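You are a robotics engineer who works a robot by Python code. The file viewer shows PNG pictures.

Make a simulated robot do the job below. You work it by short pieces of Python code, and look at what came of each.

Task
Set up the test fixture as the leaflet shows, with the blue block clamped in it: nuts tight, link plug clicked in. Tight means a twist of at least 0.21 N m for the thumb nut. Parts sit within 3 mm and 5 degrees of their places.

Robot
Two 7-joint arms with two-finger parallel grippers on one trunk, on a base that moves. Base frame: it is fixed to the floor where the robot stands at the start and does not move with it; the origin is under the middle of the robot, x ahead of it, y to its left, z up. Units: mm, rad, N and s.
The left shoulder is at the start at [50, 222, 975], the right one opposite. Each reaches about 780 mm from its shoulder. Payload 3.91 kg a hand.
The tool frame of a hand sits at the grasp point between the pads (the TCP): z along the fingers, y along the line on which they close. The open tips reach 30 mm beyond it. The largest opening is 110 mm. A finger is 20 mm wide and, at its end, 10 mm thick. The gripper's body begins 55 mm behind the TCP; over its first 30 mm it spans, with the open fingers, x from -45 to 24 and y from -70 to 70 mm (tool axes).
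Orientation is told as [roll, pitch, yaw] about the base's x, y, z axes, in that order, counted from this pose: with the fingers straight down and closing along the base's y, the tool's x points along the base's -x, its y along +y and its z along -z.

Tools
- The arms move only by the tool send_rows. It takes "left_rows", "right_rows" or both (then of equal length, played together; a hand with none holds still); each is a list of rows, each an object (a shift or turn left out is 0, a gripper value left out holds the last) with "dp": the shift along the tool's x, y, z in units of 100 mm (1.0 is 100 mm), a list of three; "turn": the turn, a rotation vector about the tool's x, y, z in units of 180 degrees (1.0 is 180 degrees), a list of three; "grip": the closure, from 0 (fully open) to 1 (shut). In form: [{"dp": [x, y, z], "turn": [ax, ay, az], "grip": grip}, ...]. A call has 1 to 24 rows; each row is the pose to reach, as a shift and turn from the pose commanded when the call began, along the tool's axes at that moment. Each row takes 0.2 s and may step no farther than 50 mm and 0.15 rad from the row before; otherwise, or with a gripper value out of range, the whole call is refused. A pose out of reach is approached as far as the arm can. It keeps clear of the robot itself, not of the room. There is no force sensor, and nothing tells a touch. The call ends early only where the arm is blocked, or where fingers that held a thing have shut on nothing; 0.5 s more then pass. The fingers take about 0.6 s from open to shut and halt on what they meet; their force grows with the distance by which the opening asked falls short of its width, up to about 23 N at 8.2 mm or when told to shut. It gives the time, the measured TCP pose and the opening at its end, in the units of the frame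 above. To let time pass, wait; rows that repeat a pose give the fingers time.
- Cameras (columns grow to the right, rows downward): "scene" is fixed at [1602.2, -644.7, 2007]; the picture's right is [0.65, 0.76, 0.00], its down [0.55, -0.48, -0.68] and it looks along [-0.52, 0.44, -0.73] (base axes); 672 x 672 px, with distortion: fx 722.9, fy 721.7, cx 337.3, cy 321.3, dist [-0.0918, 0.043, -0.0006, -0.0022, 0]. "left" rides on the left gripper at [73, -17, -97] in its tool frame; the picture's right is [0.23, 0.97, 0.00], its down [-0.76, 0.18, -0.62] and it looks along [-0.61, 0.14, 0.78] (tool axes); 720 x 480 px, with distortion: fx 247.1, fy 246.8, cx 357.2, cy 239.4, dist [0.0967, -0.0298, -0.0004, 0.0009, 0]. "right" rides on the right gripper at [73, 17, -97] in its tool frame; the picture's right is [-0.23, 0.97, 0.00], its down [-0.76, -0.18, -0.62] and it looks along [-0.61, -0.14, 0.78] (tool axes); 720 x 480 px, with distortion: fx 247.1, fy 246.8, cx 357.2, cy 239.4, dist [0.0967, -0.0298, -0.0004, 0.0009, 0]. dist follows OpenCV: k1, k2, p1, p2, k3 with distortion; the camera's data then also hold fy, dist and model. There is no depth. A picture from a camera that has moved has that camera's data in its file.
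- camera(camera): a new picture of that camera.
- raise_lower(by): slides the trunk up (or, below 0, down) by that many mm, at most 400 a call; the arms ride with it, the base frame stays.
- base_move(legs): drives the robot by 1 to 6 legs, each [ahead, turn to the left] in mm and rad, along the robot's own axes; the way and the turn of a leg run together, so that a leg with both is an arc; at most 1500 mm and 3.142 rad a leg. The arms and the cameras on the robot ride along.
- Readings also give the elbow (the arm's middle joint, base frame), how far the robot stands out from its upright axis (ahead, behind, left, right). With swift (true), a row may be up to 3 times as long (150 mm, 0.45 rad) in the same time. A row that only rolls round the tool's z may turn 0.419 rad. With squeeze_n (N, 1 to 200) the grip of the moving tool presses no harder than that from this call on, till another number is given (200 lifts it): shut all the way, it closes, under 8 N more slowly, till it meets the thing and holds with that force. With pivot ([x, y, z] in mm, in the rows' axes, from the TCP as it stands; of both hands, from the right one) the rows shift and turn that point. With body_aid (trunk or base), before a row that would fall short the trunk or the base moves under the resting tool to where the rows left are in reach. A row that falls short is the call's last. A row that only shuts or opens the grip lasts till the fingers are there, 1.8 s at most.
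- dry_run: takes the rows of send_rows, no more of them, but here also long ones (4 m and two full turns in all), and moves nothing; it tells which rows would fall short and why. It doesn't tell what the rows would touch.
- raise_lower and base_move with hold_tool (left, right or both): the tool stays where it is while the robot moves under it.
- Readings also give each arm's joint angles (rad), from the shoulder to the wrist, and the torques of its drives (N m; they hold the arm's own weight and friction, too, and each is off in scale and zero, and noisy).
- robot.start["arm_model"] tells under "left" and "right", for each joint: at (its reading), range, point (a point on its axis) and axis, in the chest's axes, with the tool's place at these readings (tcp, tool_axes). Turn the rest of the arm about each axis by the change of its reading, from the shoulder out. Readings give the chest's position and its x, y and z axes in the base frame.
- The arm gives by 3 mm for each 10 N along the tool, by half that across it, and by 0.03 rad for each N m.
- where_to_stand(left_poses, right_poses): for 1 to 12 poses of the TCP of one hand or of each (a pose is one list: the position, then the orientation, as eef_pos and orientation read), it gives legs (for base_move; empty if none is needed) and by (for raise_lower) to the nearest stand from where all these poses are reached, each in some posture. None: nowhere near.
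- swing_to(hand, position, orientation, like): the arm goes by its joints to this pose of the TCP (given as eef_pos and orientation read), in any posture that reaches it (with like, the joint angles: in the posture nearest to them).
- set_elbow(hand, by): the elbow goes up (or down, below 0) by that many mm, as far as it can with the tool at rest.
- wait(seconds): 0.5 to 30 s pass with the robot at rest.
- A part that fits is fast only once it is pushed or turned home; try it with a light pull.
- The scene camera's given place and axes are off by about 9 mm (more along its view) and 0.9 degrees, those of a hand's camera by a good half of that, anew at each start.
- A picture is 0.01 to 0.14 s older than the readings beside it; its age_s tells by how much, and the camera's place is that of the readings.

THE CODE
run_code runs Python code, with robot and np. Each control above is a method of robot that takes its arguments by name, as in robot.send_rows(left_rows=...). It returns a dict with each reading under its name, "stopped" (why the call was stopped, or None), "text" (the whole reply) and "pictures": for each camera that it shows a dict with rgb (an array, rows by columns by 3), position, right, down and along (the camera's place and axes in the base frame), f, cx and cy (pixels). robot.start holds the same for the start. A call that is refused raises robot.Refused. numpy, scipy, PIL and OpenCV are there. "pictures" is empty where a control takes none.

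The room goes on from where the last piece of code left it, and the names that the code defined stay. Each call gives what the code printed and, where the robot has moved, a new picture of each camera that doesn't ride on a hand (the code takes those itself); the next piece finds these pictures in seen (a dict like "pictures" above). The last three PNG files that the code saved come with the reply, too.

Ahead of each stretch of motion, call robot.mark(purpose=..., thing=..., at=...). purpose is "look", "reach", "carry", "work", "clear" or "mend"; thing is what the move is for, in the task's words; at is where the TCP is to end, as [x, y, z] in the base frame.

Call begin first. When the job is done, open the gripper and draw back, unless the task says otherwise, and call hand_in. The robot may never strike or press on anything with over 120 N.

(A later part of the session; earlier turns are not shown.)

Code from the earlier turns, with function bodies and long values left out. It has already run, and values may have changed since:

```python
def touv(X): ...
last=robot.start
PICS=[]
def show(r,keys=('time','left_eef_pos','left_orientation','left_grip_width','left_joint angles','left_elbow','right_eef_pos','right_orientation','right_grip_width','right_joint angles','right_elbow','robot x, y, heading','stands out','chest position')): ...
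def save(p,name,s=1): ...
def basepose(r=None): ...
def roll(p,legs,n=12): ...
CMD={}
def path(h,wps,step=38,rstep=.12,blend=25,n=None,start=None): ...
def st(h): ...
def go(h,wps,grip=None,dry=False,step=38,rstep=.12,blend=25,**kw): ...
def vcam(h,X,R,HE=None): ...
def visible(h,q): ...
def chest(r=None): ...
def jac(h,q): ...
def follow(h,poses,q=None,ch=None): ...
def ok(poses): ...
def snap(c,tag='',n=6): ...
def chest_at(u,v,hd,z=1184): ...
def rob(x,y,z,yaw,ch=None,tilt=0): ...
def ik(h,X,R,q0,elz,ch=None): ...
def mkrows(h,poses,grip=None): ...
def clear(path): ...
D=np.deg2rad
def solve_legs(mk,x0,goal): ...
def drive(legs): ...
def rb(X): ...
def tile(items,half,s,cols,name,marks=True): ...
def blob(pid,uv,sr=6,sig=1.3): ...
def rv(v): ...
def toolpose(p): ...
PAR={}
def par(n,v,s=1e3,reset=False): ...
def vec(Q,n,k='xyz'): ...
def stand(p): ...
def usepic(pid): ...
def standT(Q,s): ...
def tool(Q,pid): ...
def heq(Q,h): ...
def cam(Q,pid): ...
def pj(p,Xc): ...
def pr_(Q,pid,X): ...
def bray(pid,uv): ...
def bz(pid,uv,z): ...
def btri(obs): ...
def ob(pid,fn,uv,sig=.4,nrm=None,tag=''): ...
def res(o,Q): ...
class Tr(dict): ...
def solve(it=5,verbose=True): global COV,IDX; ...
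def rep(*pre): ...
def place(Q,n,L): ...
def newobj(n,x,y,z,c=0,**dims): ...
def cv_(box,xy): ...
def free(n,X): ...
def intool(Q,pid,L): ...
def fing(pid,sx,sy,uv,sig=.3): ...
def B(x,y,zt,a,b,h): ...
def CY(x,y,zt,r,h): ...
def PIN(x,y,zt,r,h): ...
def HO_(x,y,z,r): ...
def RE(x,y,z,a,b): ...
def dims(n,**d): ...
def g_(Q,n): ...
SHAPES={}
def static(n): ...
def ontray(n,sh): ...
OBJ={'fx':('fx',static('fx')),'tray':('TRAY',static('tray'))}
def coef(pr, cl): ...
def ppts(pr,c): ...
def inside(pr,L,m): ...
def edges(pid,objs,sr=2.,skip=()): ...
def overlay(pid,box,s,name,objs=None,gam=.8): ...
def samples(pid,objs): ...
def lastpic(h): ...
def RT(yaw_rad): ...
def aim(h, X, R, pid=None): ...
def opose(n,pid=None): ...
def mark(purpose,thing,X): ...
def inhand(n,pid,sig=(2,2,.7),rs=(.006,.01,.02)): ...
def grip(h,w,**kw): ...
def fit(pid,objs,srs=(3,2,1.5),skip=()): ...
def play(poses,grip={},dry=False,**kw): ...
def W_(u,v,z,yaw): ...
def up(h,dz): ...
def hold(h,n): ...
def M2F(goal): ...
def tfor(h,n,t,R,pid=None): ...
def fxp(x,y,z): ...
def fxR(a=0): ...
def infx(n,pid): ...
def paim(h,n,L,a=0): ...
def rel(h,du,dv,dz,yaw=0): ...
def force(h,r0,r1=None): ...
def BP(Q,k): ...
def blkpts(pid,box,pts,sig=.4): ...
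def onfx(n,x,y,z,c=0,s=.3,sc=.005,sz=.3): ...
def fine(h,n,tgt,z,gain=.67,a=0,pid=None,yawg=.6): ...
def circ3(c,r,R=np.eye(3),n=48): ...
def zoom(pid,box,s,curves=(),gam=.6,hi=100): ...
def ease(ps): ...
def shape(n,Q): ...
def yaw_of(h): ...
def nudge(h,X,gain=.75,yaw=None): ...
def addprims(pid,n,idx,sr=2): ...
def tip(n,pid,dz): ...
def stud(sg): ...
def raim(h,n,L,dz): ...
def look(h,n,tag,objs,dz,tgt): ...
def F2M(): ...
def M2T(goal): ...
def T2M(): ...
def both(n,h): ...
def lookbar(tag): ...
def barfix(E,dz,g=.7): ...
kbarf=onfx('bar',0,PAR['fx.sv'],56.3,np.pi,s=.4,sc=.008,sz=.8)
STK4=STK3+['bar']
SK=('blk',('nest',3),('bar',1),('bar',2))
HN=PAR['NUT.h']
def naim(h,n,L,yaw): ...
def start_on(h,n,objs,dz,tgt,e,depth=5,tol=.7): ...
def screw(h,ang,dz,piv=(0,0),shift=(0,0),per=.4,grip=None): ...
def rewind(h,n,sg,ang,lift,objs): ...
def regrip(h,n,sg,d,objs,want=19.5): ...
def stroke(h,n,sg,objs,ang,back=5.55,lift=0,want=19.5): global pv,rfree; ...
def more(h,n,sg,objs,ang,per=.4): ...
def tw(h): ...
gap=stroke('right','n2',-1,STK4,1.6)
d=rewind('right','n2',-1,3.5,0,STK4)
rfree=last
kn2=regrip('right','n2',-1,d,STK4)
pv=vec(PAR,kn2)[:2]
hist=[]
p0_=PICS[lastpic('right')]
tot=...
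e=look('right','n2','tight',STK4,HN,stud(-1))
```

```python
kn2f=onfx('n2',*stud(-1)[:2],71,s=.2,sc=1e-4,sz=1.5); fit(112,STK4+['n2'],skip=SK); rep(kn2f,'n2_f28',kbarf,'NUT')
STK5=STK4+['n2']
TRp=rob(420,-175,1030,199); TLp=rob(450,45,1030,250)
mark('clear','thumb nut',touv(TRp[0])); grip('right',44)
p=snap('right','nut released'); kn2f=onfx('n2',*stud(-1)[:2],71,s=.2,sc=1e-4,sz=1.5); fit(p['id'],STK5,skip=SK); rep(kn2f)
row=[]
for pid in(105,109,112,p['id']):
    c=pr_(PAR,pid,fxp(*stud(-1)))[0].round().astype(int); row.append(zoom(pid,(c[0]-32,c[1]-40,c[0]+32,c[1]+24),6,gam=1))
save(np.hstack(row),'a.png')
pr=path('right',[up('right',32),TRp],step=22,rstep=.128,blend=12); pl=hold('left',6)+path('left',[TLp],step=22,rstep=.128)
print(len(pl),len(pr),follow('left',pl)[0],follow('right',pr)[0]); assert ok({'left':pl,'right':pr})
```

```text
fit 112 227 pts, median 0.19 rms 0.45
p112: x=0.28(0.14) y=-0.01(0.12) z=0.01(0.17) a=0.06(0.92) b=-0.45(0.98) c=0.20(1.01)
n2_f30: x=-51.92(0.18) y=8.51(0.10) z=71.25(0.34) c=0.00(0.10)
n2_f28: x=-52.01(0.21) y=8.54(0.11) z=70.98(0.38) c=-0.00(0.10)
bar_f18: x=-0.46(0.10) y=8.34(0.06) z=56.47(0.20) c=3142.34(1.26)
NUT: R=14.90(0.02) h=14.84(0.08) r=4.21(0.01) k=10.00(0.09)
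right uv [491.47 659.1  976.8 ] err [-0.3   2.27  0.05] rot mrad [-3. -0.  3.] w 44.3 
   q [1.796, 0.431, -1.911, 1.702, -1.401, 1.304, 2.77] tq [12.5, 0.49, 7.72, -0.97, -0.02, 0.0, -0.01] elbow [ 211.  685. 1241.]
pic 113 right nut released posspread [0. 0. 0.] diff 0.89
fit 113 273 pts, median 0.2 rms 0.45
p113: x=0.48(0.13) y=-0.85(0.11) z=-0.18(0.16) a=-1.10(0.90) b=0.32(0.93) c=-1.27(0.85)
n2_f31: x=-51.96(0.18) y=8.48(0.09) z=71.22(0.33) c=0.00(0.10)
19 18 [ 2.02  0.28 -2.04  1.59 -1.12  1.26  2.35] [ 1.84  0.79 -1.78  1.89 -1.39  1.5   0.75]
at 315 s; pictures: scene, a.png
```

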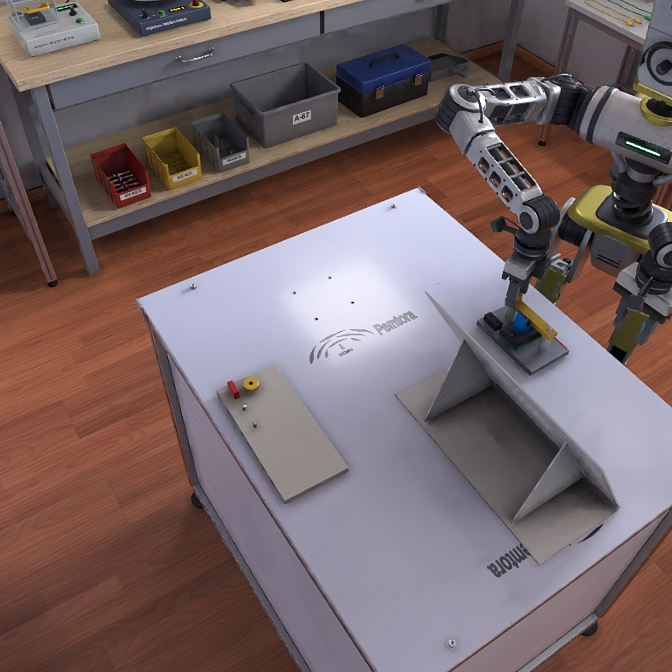

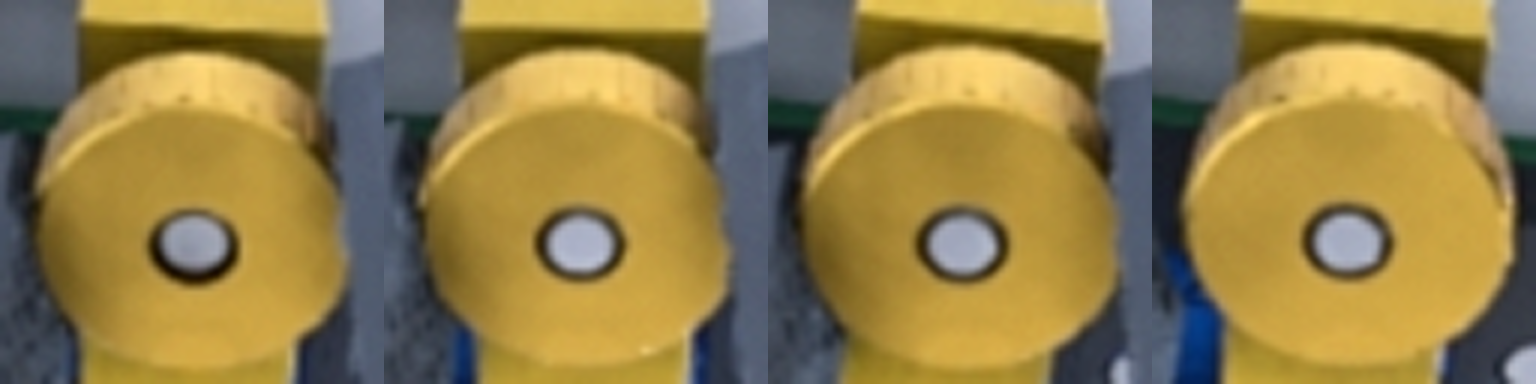

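```python
play({'left':pl,'right':pr},{'right':46}); show(last,['stands out']); assert not last['stopped']
mark('reach','link plug',opose('plug')[0]+[0,0,14])
F2M(); M2T([135,-308,71]); a=snap('left','T4');b=snap('right','T4'); st('left');st('right')
TRAY6=['tray','plug','n1']
fit(a['id'],TRAY6);fit(b['id'],TRAY6); rep('n1','tray','plug','PLUG')
save(np.hstack([a['rgb'],b['rgb']]),'a.png')
```

```text
left uv [ 607.67  692.56 1028.3 ] err [-0.87  1.23 -1.7 ] rot mrad [-0.  5. -1.] w 46.1 
   q [2.016, 0.281, -2.039, 1.59, -1.126, 1.255, 2.356] tq [12.75, -0.01, 5.72, -2.29, 0.05, 0.13, -0.07] elbow [ 792.  898. 1298.]
right uv [ 391.07  645.54 1029.7 ] err [-0.4   0.92 -0.3 ] rot mrad [ 3. -4.  3.] w 47.0 
   q [1.824, 0.792, -1.765, 1.895, -1.401, 1.499, 0.747] tq [10.63, -0.79, 7.8, -1.08, 0.02, -0.01, 0.03] elbow [ 106.  707. 1236.]
stands out [519.0, 293.0, 355.0, 485.0]
legs [[-40.0, 1.22], [-301.82, 0.0], [-635.3, 1.59], [-554.16, 0.0]] clear (37, 563) end [-310.    160.      1.59]
legs [[-70.0, 1.22], [-279.04, 0.0], [-635.3, 1.59], [-570.34, 0.0]] clear (42, 563) end [-310.    160.      1.59]
legs [[-100.0, 1.22], [-256.27, 0.0], [-635.3, 1.59], [-586.51, 0.0]] clear (45, 563) end [-310.    160.      1.59]
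legs [[-130.0, 1.22], [-233.49, 0.0], [-635.3, 1.59], [-602.69, 0.0]] clear (46, 563) end [-310.    160.      1.59]
STOPPED: stopped in leg 4: the robot was blocked (the scanner: something stands in the base's way); the commanded pose is now the measured one
base [-288.34  520.23] 92.7 t 333.7
Traceback (most recent call last):
  File "code81", line 4, in <module>
    F2M(); M2T([135,-308,71]); a=snap('left','T4');b=snap('right','T4'); st('left');st('right')
    ~~~^^
  File "code60", line 6, in F2M
    assert min(c)>45; drive(legs)
                      ~~~~~^^^^^^
  File "code16", line 16, in drive
    upd(robot.base_move(legs=legs)); sync(); b=basepose(); print('base',b[:2],np.rad2deg(b[2]).round(1),'t',last['time']); assert not last['stopped']
                                                                                                                                  ^^^^^^^^^^^^^^^^^^^
AssertionError
at 334 s; pictures: scene
```

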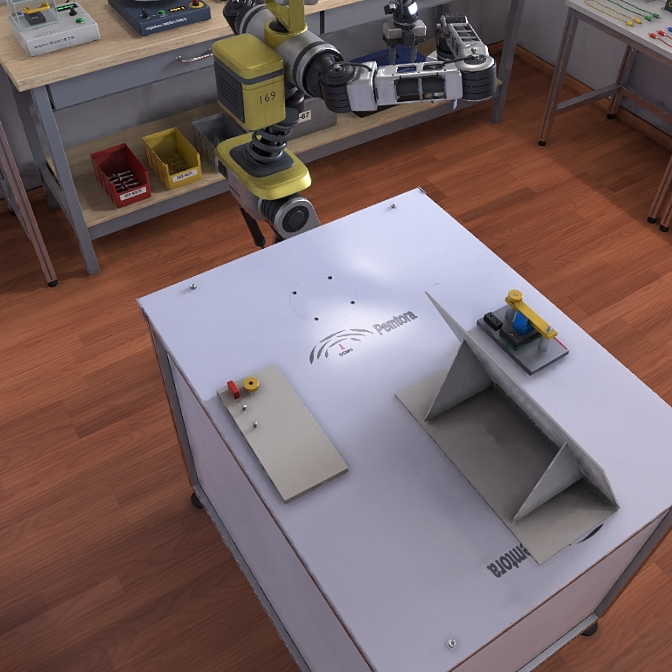

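```python
mark('reach','link plug',opose('plug')[0]+[0,0,14])
goal=np.array([135,-312,71]); h1=D(86); hh=D(178)
legs,c=solve_legs(lambda x,p:[[0,h1-p[2]],[x[0],0],[-295*(hh-h1),hh-h1],[x[1],0],[0,D(goal[2])-hh]],[-500,-150],goal)
pp=roll(basepose(),legs); print(np.hypot(np.minimum(pp[20:,0],0),np.minimum(pp[20:,1],0)).min())
assert min(c)>15
drive([legs[0],[legs[1][0]+120,0]])
legs,c=solve_legs(lambda x,p:[[x[0],0],[-295*(hh-p[2]),hh-p[2]],[x[1],0],[0,D(goal[2])-hh]],[-100,-150],goal); assert min(c)>15
drive(legs); a=snap('left','T4');b=snap('right','T4'); st('left');st('right')
TRAY6=['tray','plug','n1']
fit(a['id'],TRAY6);fit(b['id'],TRAY6); rep('n1','tray','plug','PLUG')
save(np.hstack([a['rgb'],b['rgb']]),'a.png')
```

```text
legs [[0.0, -0.12], [-511.97, 0.0], [-473.68, 1.61], [-175.17, 0.0], [0.0, -1.87]] clear (64, 19) end [ 135.   -312.      1.24]
307.0985517636139
base [-315.94  132.34] 86.1 t 336.8
legs [[-123.43, 0.0], [-473.36, 1.6], [-175.52, 0.0], [0.0, -1.87]] clear (64, 19) end [ 135.   -312.      1.24]
base [ 139.39 -322.48] 71.8 t 347.6
pic 114 left T4 posspread [0. 0. 0.] diff 3.77
pic 115 right T4 posspread [0. 0. 0.] diff 1.77
left uv [ 237.26  118.41 1028.1 ] err [0. 0. 0.] rot mrad [0. 0. 0.] w 46.1 
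   q [2.014, 0.284, -2.037, 1.592, -1.127, 1.257, 2.354] tq [13.14, 0.93, 5.33, -2.08, -0.01, -0.01, -0.06] elbow [ -37.   68. 1299.]
right uv [ 437.54   22.58 1028.2 ] err [0. 0. 0.] rot mrad [0. 0. 0.] w 47.0 
   q [1.822, 0.792, -1.765, 1.895, -1.408, 1.503, 0.75] tq [10.47, -1.18, 8.22, -1.12, 0.01, 0.07, 0.0] elbow [ 625. -197. 1235.]
fit 114 111 pts, median 0.3 rms 0.4
p114: x=0.09(0.42) y=-0.01(0.42) z=-0.02(0.40) a=-0.10(1.27) b=-0.13(1.25) c=-0.01(1.25)
fit 115 107 pts, median 0.2 rms 0.52
p115: x=-0.42(0.37) y=0.25(0.35) z=0.33(0.28) a=0.35(1.24) b=0.29(1.18) c=-0.20(1.06)
n1: x=368.49(0.46) y=99.21(0.44) z=897.52(30.00) c=0.00(0.10)
tray: x=478.17(0.46) y=100.71(0.46) z=884.48(0.18) c=-13.61(0.91)
plug: x=362.51(0.47) y=64.62(0.45) z=905.00(30.00) c=-6.33(6.28)
PLUG: h=22.05(0.15) A=15.66(0.10) B=4.84(0.06)
at 348 s; pictures: scene, a.png
```

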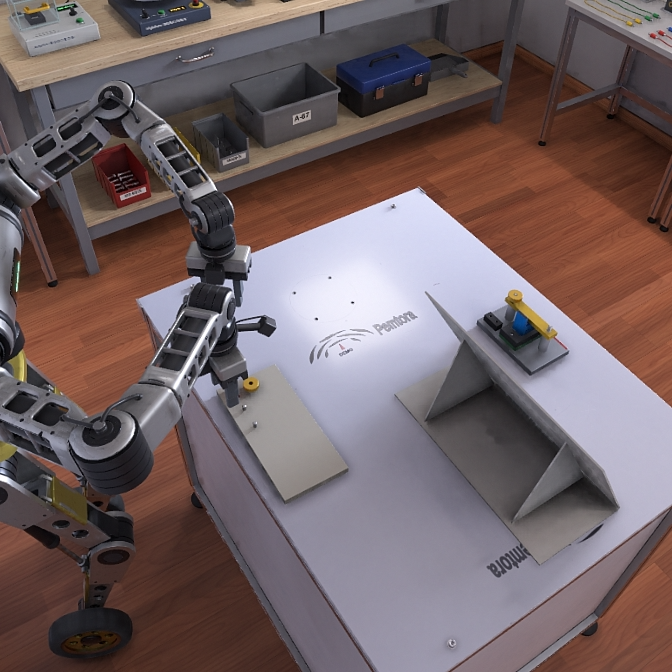

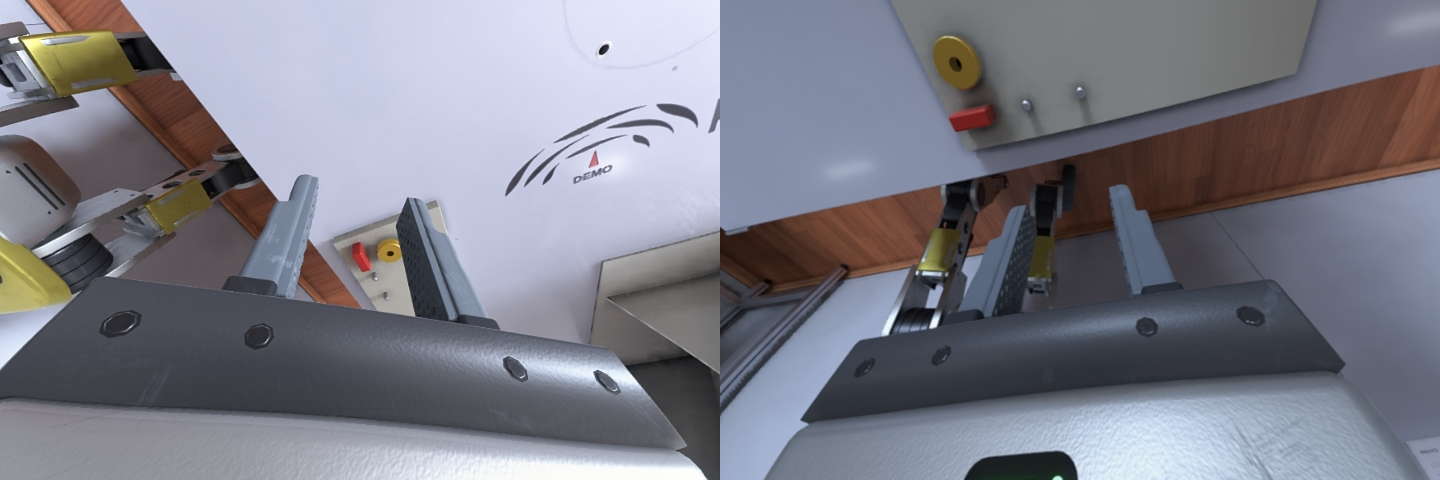

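```python
t=opose('plug')[0]; yw=D(270)+PAR['tray.c']; Rg=RT(yw)
mark('reach','link plug',t+[0,0,14])
ps=ease(path('right',[aim('right',t+[14,-7,58],Rg),aim('right',t+[0,0,44],Rg),aim('right',t+[0,0,25],Rg)],step=22,blend=10)); assert ok({'right':ps})
play({'right':ps}); assert not last['stopped']; p=snap('right','at plug'); fit(p['id'],TRAY6); rep('plug','PLUG'); print(tool(PAR,p['id'])[0],opose('plug')[0])
overlay(p['id'],(280,110,430,270),6,'a.png');
```

```text
right uv [363.65  65.11 930.6 ] err [ 0.94  0.32 -0.2 ] rot mrad [-2. -4.  0.] w 47.0 
   q [1.616, 0.494, -1.829, 1.716, -1.564, 1.335, 0.911] tq [11.6, 0.25, 8.16, 0.06, 0.0, -0.09, 0.02] elbow [ 569. -124. 1191.]
pic 116 right at plug posspread [0. 0. 0.] diff 0.99
fit 116 105 pts, median 0.22 rms 0.5
p116: x=-0.39(0.30) y=-0.27(0.29) z=0.53(0.29) a=-0.24(1.26) b=-0.27(1.20) c=-0.39(1.11)
plug: x=362.59(0.46) y=64.56(0.45) z=905.00(30.00) c=-7.15(6.13)
PLUG: h=21.86(0.15) A=15.60(0.09) B=4.93(0.06)
[362.53  64.58 931.62] [362.59  64.56 906.29]
at 350 s; pictures: scene, a.png
```

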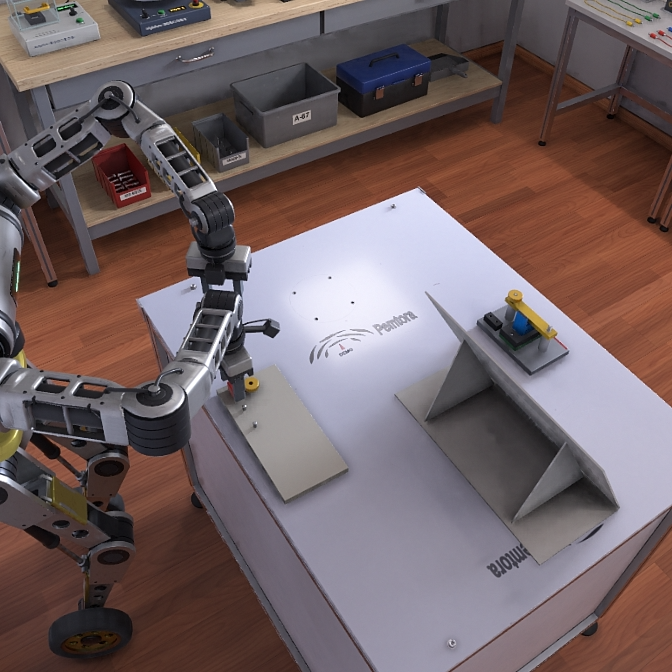

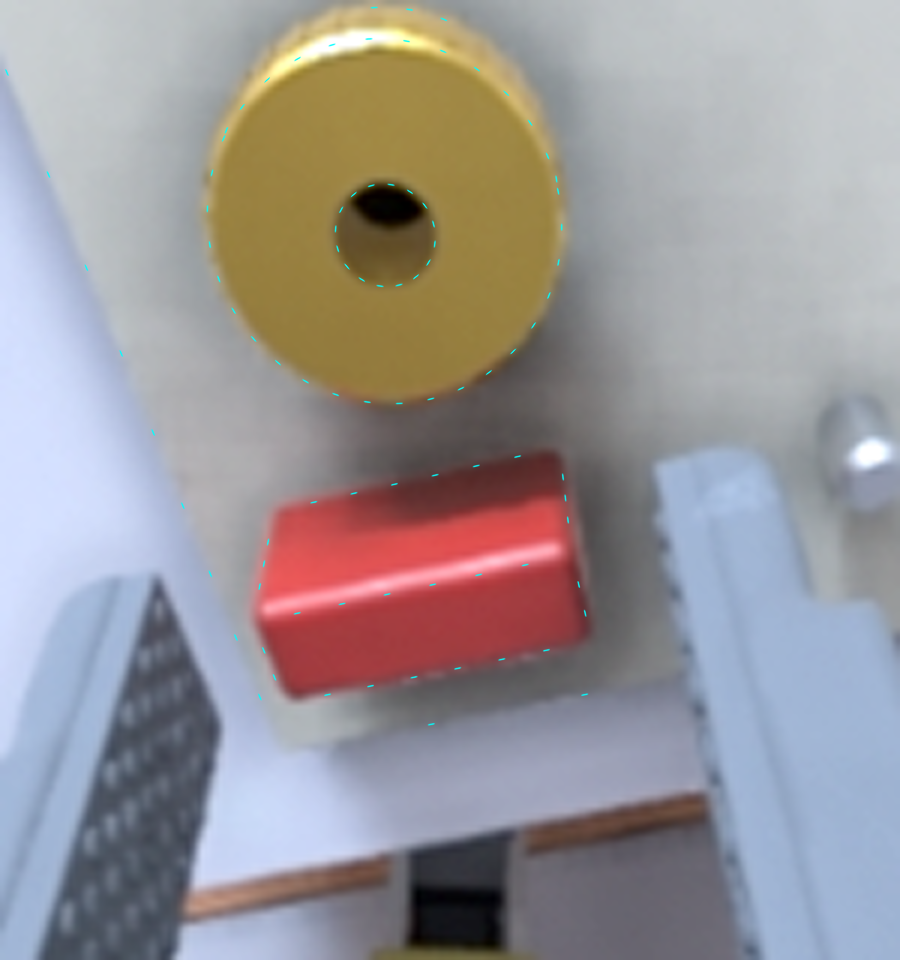

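```python
t=opose('plug')[0]; PLUG_TRAY=OBJ['plug']
go('right',[nudge('right',t+[0,0,13],yaw=yw)],step=6); grip('right',0)
pg=snap('right','plug gripped'); fit(pg['id'],TRAY6,skip=('plug',)); kpl=inhand('plug',pg['id'],(.5,.5,.3),(.004,.004,.01)); fit(pg['id'],TRAY6); rep(kpl)
mark('carry','link plug',fxp(-58,-34,51)); r0=last
go('right',[up('right',28)],step=8); print(force('right',r0)); p=snap('right','plug lifted'); pl_=snap('left','plug lifted'); pl_['other']=p['id']
assert not last['stopped'] and last['right_grip_width']>25
both('plug','right'); fit(p['id'],TRAY6); c=pr_(PAR,114,opose('plug',p['id'])[0])[0].astype(int); print(c)
overlay(p['id'],(280,110,430,270),6,'a.png'); overlay(pl_['id'],(c[0]-50,c[1]-50,c[0]+50,c[1]+30),9,'b.png',['plug','n1']);
```

```text
nudge [  0.05  -0.02 -12.33] [2.6 3.6 0. ]
right uv [363.28  63.54 917.8 ] err [ 0.53 -1.24 -0.67] rot mrad [-6. -4. -1.] w 47.0 
   q [1.592, 0.492, -1.843, 1.707, -1.585, 1.314, 0.911] tq [11.91, -0.03, 8.16, 0.22, -0.11, -0.09, 0.01] elbow [ 570. -124. 1183.]
right uv [363.3   65.46 920.2 ] err [0.54 0.69 1.73] rot mrad [-1. -1.  0.] w 31.2 
   q [1.592, 0.496, -1.84, 1.71, -1.587, 1.311, 0.909] tq [11.78, -0.17, 7.46, -0.66, 0.0, 0.11, -0.01] elbow [ 573. -127. 1185.]
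pic 117 right plug gripped posspread [0. 0. 0.] diff 12.23
fit 117 70 pts, median 0.3 rms 0.55
p117: x=-0.23(0.26) y=0.26(0.25) z=0.01(0.31) a=-0.08(1.27) b=-0.10(1.21) c=-0.09(1.15)
fit 117 89 pts, median 0.29 rms 0.49
p117: x=-0.24(0.26) y=0.27(0.25) z=0.00(0.30) a=-0.11(1.27) b=-0.14(1.21) c=-0.12(1.15)
plug_h32: x=0.33(0.24) y=-0.89(0.50) z=13.42(0.28) a=0.15(3.97) b=-0.63(3.89) c=-1.39(9.00)
right uv [363.94  63.23 946.4 ] err [ 1.18 -1.54 -0.07] rot mrad [ 1. -1.  0.] w 31.2 
   q [1.639, 0.508, -1.806, 1.733, -1.543, 1.36, 0.909] tq [11.82, 0.02, 8.32, -0.34, 0.03, 0.12, -0.02] elbow [ 573. -128. 1196.]
[-0.32 -0.74  1.54]
pic 118 right plug lifted posspread [0. 0. 0.] diff 4.58
pic 119 left plug lifted posspread [0. 0. 0.] diff 2.5
fit 118 88 pts, median 0.2 rms 0.41
p118: x=0.25(0.23) y=0.15(0.23) z=0.24(0.34) a=-0.15(1.28) b=-0.53(1.23) c=-0.71(1.14)
[361 280]
at 352 s; pictures: scene, a.png, b.png
```

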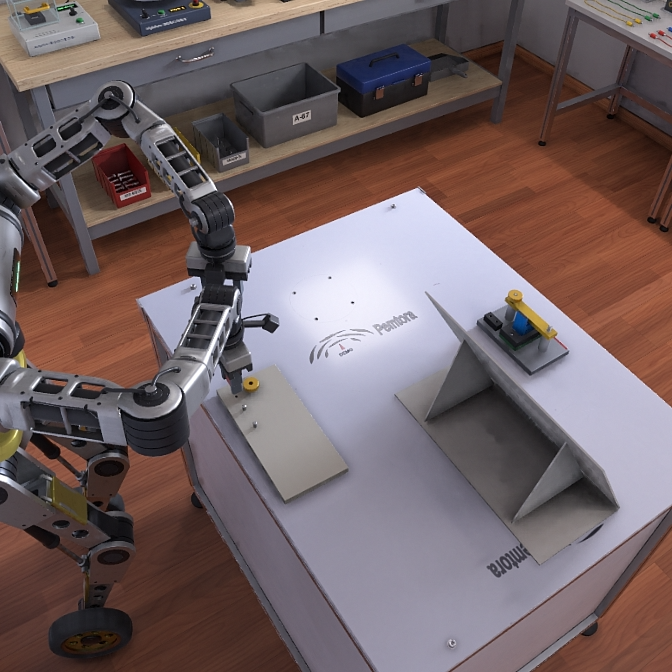

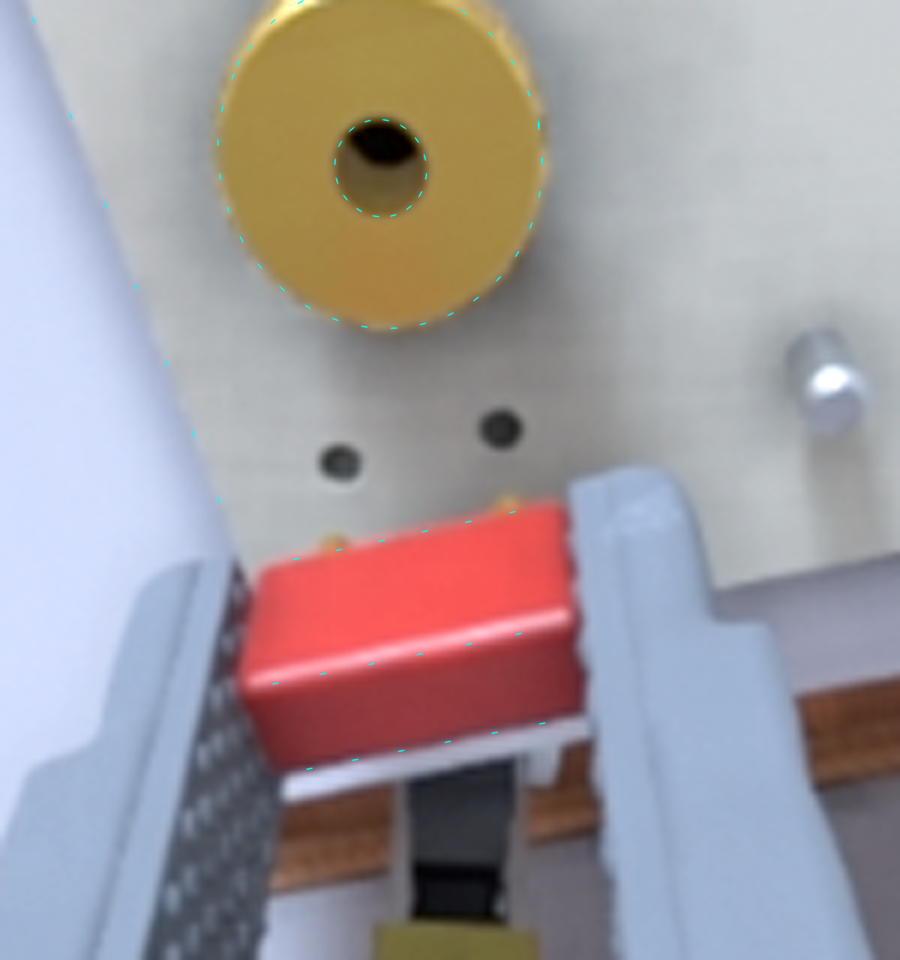

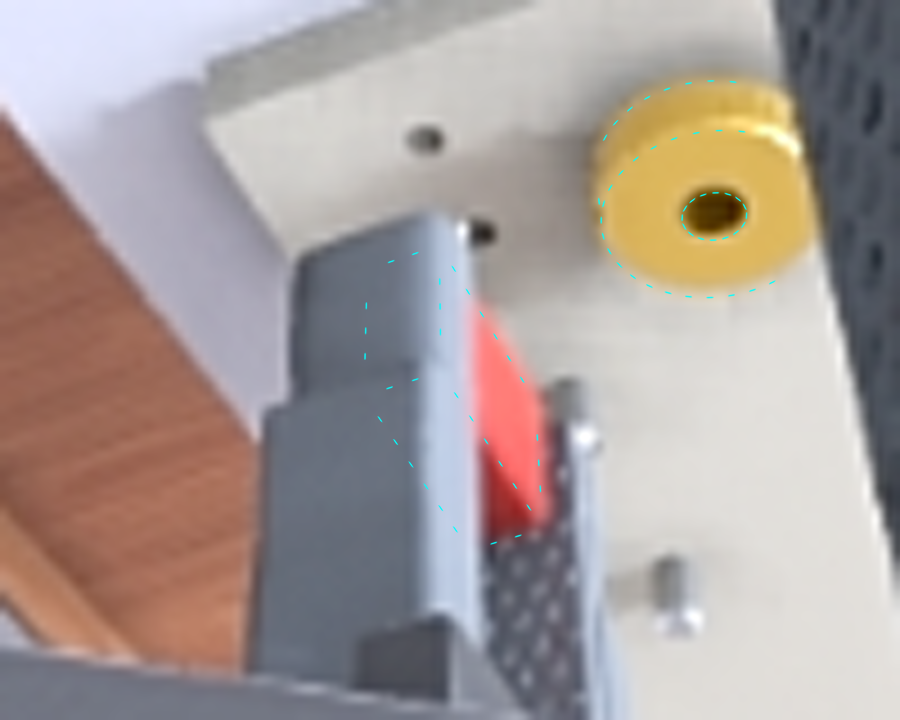

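```python
newobj('th',362.5,64.6,884.5); dims('TH',d=9.5,r=2.2); par('TH.h',0,1e-3)
SHAPES['TH']=lambda g:[HO_(-g('d'),0,0,g('r')),HO_(g('d'),0,0,g('r'))]; OBJ['th']=('TH',ontray('th','TH'))
par(kpl+'.y',0,.15)
fit(118,TRAY6+['th']); rep('th','TH','plug',kpl)
def pinref():
    X,Rr=tool(PAR,117); return Rr.T@(opose('th')[0]-X)
print('pins at body bottom, tool axes',pinref(),'body bottom',vec(PAR,kpl)+[0,0,PAR['PLUG.h']])
X,Rr=tool(PAR,118)
for xy in[(334,545),(507,504)]:
    c_,d_=bray(118,cv_((280,110,6),xy)); c_=Rr.T@(c_-X); d_=Rr.T@d_; print('pin tip',c_+d_*(pinref()[0]-c_[0])/d_[0])
TRAY7=['tray','n1','th']; t=opose('n1')[0]; Rg=RT(D(322))
pr=path('right',[(up('right',30)[0],CMD['right'][1]),W_(520,-20,1030,232)],step=25,blend=18)
pl=hold('left',4)+ease(path('left',[aim('left',t+[-8,0,70],Rg),aim('left',t+[0,0,50],Rg),aim('left',t+[0,0,29],Rg)],step=24,blend=14)); assert ok({'left':pl,'right':pr})
mark('reach','thumb nut',t+[0,0,18.5])
play({'left':pl,'right':pr}); assert not last['stopped']; p=snap('left','at n1'); fit(p['id'],TRAY7); t=opose('n1')[0]
go('left',[nudge('left',t+[0,0,18.8])],step=6); grip('left',0)
p=snap('left','n1 gripped'); kn1=inhand('n1',p['id'],(1.5,1.5,.3),(.003,.003,1e-4)); fit(p['id'],TRAY7); rep(kn1); print(opose('n1',p['id'])[0],t); print(pinref())
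overlay(p['id'],(250,130,450,320),4,'a.png');
```

```text
fit 118 120 pts, median 0.12 rms 0.35
p118: x=0.24(0.23) y=0.15(0.23) z=0.23(0.34) a=-0.15(1.27) b=-0.51(1.23) c=-0.69(1.14)
th: x=362.60(0.47) y=64.82(0.46) z=884.50(30.00) c=-24.02(7.96)
TH: d=9.53(0.08) r=2.35(0.05) h=0.00(0.00)
plug: x=362.58(0.46) y=64.43(0.45) z=905.00(30.00) c=-10.21(6.15)
plug_h32: x=0.36(0.22) y=-0.00(0.15) z=13.40(0.28) a=0.29(3.96) b=-0.62(3.80) c=-2.86(8.30)
pins at body bottom, tool axes [ 0.76 -0.87 35.26] body bottom [ 0.36 -0.   35.08]
pin tip [  0.76 -10.14  44.79]
pin tip [ 0.76  8.88 45.77]
left uv [369.64  97.77 928.5 ] err [ 0.35 -0.98  0.96] rot mrad [ 2. -7.  0.] w 46.1 
   q [1.719, -0.182, -2.066, 1.066, -1.168, 1.196, 2.36] tq [14.16, 1.33, 4.44, -1.78, -0.09, -0.06, 0.0] elbow [ 104.   46. 1216.]
right uv [ 519.13  -20.   1030.2 ] err [-0.87  0.    0.2 ] rot mrad [-1. -5.  1.] w 31.2 
   q [1.878, 1.07, -1.815, 1.96, -1.428, 1.543, 1.215] tq [8.93, -1.76, 8.14, -1.27, -0.03, 0.04, -0.04] elbow [ 655. -275. 1226.]
pic 120 left at n1 posspread [0. 0. 0.] diff 9.95
fit 120 104 pts, median 0.19 rms 0.37
p120: x=-0.33(0.23) y=-0.59(0.21) z=-0.16(0.23) a=-0.12(1.24) b=-0.24(1.26) c=0.10(1.09)
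nudge [ -0.27   1.99 -10.51] [-1.7  3.8 -0. ]
left uv [369.82  99.92 917.8 ] err [ 0.73 -0.32  0.77] rot mrad [ 2. -9.  0.] w 46.1 
   q [1.695, -0.188, -2.079, 1.042, -1.176, 1.185, 2.349] tq [13.64, 0.29, 4.37, -1.89, -0.07, -0.02, -0.05] elbow [ 102.   47. 1212.]
left uv [369.93  99.84 917.6 ] err [ 0.84 -0.41  0.57] rot mrad [ 3. -5.  1.] w 29.0 
   q [1.695, -0.192, -2.08, 1.038, -1.178, 1.187, 2.349] tq [13.46, 1.07, 4.81, -1.69, 0.0, -0.01, -0.1] elbow [ 105.   44. 1210.]
pic 121 left n1 gripped posspread [0. 0. 0.] diff 2.58
fit 121 92 pts, median 0.18 rms 0.34
p121: x=-0.05(0.22) y=-0.18(0.24) z=-0.08(0.35) a=-0.08(1.27) b=-0.02(1.27) c=0.01(1.10)
n1_h33: x=-0.38(0.20) y=0.13(0.10) z=18.82(0.27) a=0.03(2.98) b=0.37(2.96) c=0.00(0.10)
[369.3  100.08 899.27] [368.58  99.22 899.34]
[ 0.77 -0.86 35.23]
at 357 s; pictures: scene, a.png
```

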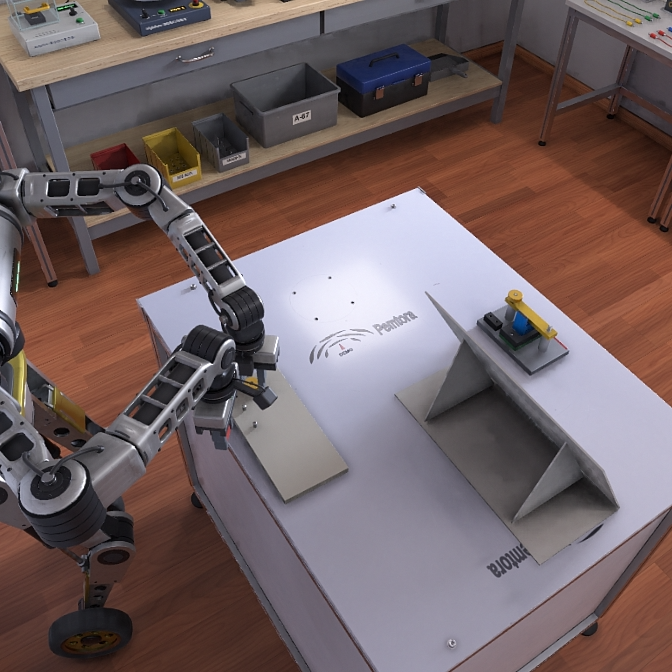

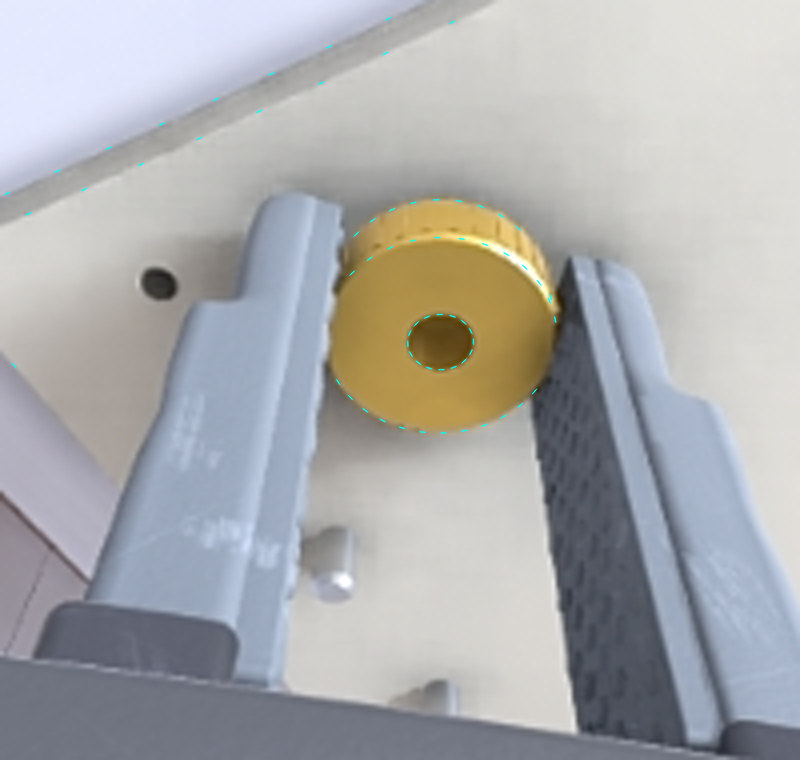

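```python
pl=path('left',[up('left',45),rob(480,25,1030,258)],step=22,blend=16); assert ok({'left':pl})
mark('carry','thumb nut',fxp(52,8.5,95))
play({'left':pl}); show(last,['stands out']); assert not last['stopped']
legs,c=solve_legs(lambda x,p:[[0,np.pi-p[2]],[x[0],0],[320*D(88),-D(88)],[x[1],0]],[170,500],np.array([-350,560])); assert c[0]>40
drive(legs); M2F([410,1105,-70]); a=snap('left','F4');b=snap('right','F4'); st('left');st('right')
fit(a['id'],STK5+['n1'],skip=SK); fit(b['id'],STK5+['plug'],skip=SK); tip('n1',a['id'],HN); rep(kn1,kpl,kn2f,kbarf)
save(np.hstack([a['rgb'],b['rgb']]),'a.png'); save(np.hstack([zoom(i,(305,180,390,250),7,gam=1) for i in(118,b['id'])]),'b.png')
```

```text
left uv [ 266.03  143.49 1030.6 ] err [0.42 2.13 0.6 ] rot mrad [-4. -0. -2.] w 29.0 
   q [1.963, 0.187, -2.019, 1.386, -1.103, 1.306, 2.407] tq [14.35, 0.39, 5.26, -2.36, 0.0, 0.12, -0.02] elbow [  -5.   70. 1286.]
stands out [542.0, 293.0, 329.0, 541.0]
legs [[0.0, 1.89], [149.95, 0.0], [491.48, -1.54], [573.94, 0.0]] clear (75, 8) end [-350.    560.      1.61]
base [-372.41  545.14] 93.2 t 371.8
legs [[144.27, 0.0], [731.9, -1.63], [256.55, 0.0], [109.96, -1.22]] clear (51, 940) end [ 410.   1105.     -1.22]
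base [ 406.88 1100.01] -70.8 t 381.8
pic 122 left F4 posspread [0. 0. 0.] diff 2.67
pic 123 right F4 posspread [0. 0. 0.] diff 1.31
left uv [ 587.32  651.25 1031.3 ] err [0. 0. 0.] rot mrad [0. 0. 0.] w 29.0 
   q [1.963, 0.183, -2.019, 1.384, -1.107, 1.306, 2.412] tq [13.41, 1.1, 5.32, -2.59, -0.01, 0.12, -0.07] elbow [ 759.  875. 1287.]
right uv [ 285.92  629.94 1030.6 ] err [0. 0. 0.] rot mrad [0. 0. 0.] w 31.2 
   q [1.874, 1.073, -1.81, 1.962, -1.429, 1.546, 1.213] tq [9.59, -1.58, 8.06, -0.81, 0.03, 0.0, 0.0] elbow [  25.  752. 1226.]
fit 122 241 pts, median 0.18 rms 0.39
p122: x=0.07(0.42) y=0.06(0.42) z=0.03(0.24) a=-0.27(1.02) b=0.36(0.99) c=0.04(1.00)
fit 123 341 pts, median 0.28 rms 0.45
p123: x=-0.36(0.34) y=-0.08(0.35) z=0.14(0.28) a=-0.44(0.98) b=-0.34(0.84) c=-0.50(0.95)
n1 lower end [ 44.87   2.68 111.36] lean mrad [ 2.6 -2.6]
n1_h33: x=-0.36(0.19) y=0.11(0.09) z=18.80(0.25) a=0.01(2.96) b=0.49(2.92) c=0.00(0.10)
plug_h32: x=0.39(0.21) y=-0.00(0.15) z=13.43(0.28) a=0.36(3.95) b=-0.78(3.75) c=-3.50(7.93)
n2_f31: x=-51.92(0.14) y=8.45(0.08) z=71.27(0.19) c=0.00(0.10)
bar_f18: x=-0.46(0.08) y=8.35(0.05) z=56.51(0.15) c=3142.59(1.20)
at 382 s; pictures: scene, a.png, b.png
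```

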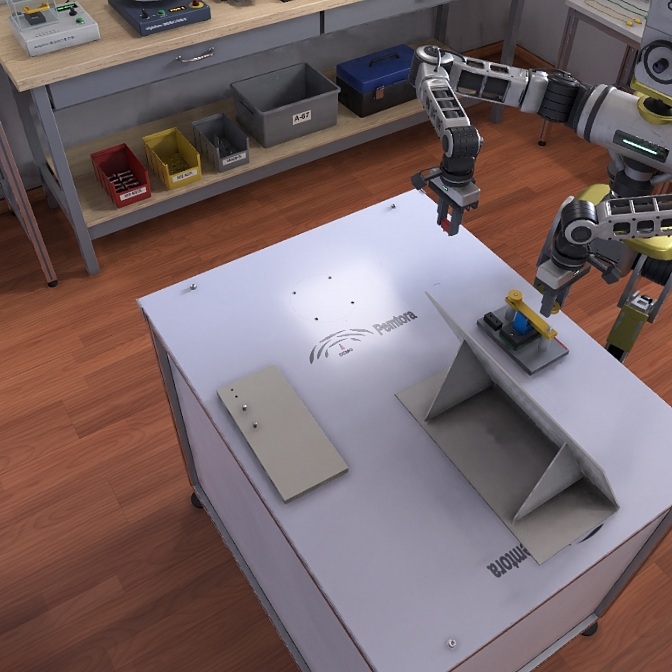

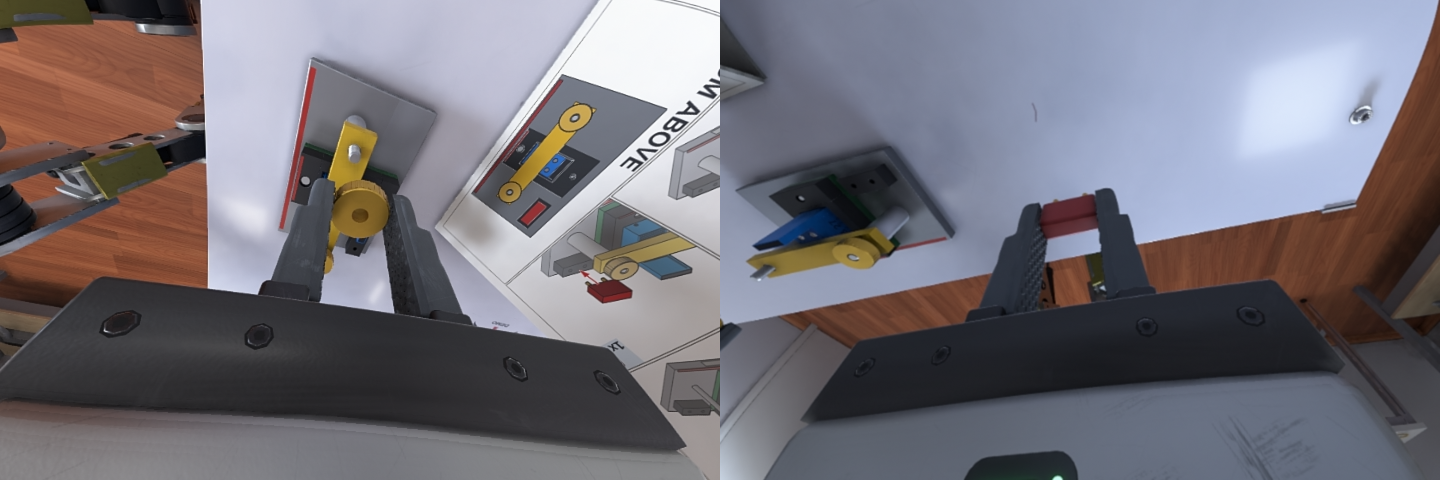

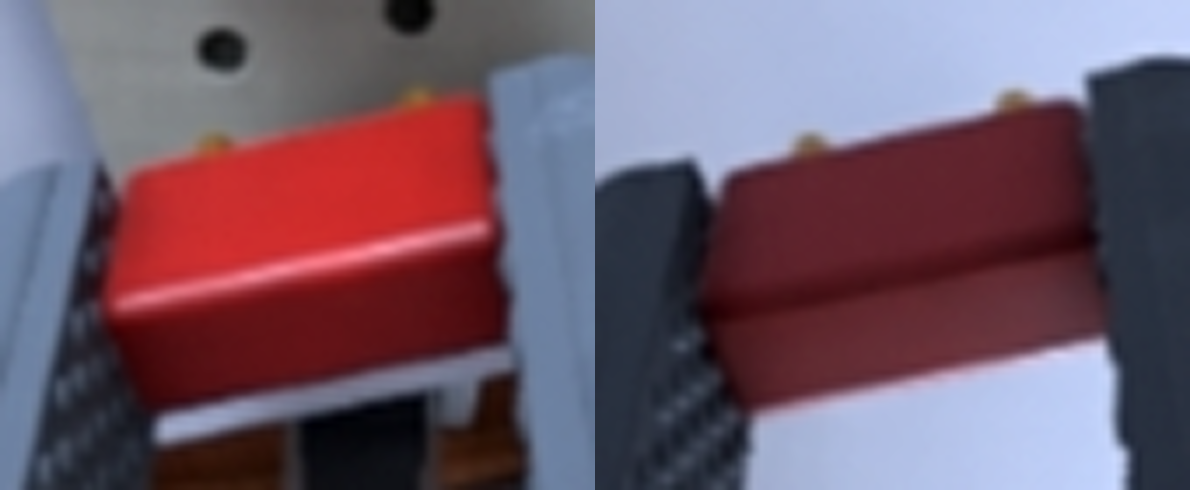

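```python
def corr(e):
    e=np.array(e[:2]); m=np.linalg.norm(e); return -e*(0 if m<.3 else max(.42,1-.85/m))
def start_on(h,n,objs,dz,tgt,e,depth=5,tol=.6):
    go(h,[rel(h,*corr(e),2.8-e[2])],step=2.5); e=look(h,n,'near',objs,dz,tgt)
    for i in range(2):
        if np.hypot(*e[:2])>tol and e[2]>.3:
            go(h,[rel(h,*corr(e),-.4*e[2])],step=2.5); e=look(h,n,'near',objs,dz,tgt)
    if np.hypot(*e[:2])>.9: return e
    r0=last; c=corr(e)*.7
    go(h,[rel(h,*c,-.8),rel(h,*c,-depth-e[2])],step=2.2,blend=0); print('   force',force(h,r0))
    return look(h,n,'started',objs,dz,tgt)
pl=ease(path('left',[naim('left','n1',stud(1)+[0,0,18],200),naim('left','n1',stud(1)+[0,0,6.5],200)],step=12,blend=6)); print(follow('left',pl)[0]); assert ok({'left':pl})
mark('carry','thumb nut',fxp(52,8.5,95))
play({'left':pl}); rfree=last; e=look('left','n1','nut over stud',STK5,HN,stud(1))
e=start_on('left','n1',STK5,HN,stud(1),e,depth=5); overlay(lastpic('left'),(250,70,500,290),4,'a.png');
```

```text
[ 1.94  0.19 -2.08  1.42 -1.13  1.22  2.65]
left uv [595.2 658.  997.5] err [ 0.98  0.72 -0.65] rot mrad [ 5.  2. -6.] w 29.0 
   q [1.936, 0.195, -2.08, 1.429, -1.129, 1.222, 2.644] tq [13.65, 0.18, 5.15, -2.45, -0.03, 0.0, -0.07] elbow [ 761.  873. 1279.]
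pic 124 left nut over stud posspread [0. 0. 0.] diff 2.99
fit 124 194 pts, median 0.18 rms 0.34
p124: x=-0.11(0.29) y=-0.25(0.29) z=0.36(0.22) a=-0.63(1.18) b=0.55(1.12) c=0.31(0.92)
n1 lower end [51.68  8.4  77.74] lean mrad [ 3.6 -1.4]
   off [-0.31 -0.08  6.03]
left uv [594.6 656.6 995.4] err [ 0.25 -0.72  0.48] rot mrad [ 5.  2. -6.] w 29.0 
   q [1.927, 0.192, -2.084, 1.421, -1.133, 1.218, 2.639] tq [14.11, 0.93, 5.4, -1.73, -0.06, -0.01, 0.02] elbow [ 761.  873. 1278.]
pic 125 left near posspread [0. 0. 0.] diff 3.2
fit 125 184 pts, median 0.15 rms 0.33
p125: x=-0.01(0.26) y=-0.23(0.26) z=0.06(0.23) a=-0.50(1.19) b=0.30(1.12) c=0.15(0.90)
n1 lower end [52.23  6.51 74.94] lean mrad [ 2.4 -2.9]
   off [ 0.24 -1.97  3.23]
left uv [595.04 657.67 993.5 ] err [ 0.85 -0.77 -0.13] rot mrad [ 5.  2. -6.] w 29.0 
   q [1.929, 0.195, -2.086, 1.433, -1.136, 1.213, 2.646] tq [13.58, 0.19, 5.09, -2.06, -0.07, -0.03, 0.0] elbow [ 763.  872. 1278.]
pic 126 left near posspread [0. 0. 0.] diff 7.1
fit 126 196 pts, median 0.11 rms 0.32
p126: x=-0.55(0.23) y=-0.07(0.24) z=0.82(0.21) a=-0.35(1.17) b=1.31(1.10) c=0.23(0.89)
n1 lower end [51.89  8.69 73.7 ] lean mrad [ 3.  -2.6]
   off [-0.1   0.21  1.98]
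left uv [593.04 658.89 985.2 ] err [-1.15  0.45 -1.44] rot mrad [ 5.  2. -6.] w 29.0 
   q [1.915, 0.19, -2.093, 1.429, -1.145, 1.201, 2.648] tq [14.48, 1.12, 5.06, -1.92, -0.11, -0.04, 0.02] elbow [ 761.  871. 1272.]
   force [1.62 1.44 2.37]
pic 127 left started posspread [0. 0. 0.] diff 1.65
fit 127 194 pts, median 0.2 rms 0.31
p127: x=0.79(0.22) y=-0.51(0.22) z=0.16(0.20) a=-0.44(1.18) b=-0.07(1.10) c=-0.01(0.87)
n1 lower end [51.3   8.37 65.62] lean mrad [ 2.4 -3.1]
   off [-0.69 -0.11 -6.09]
at 386 s; pictures: scene, a.png
```

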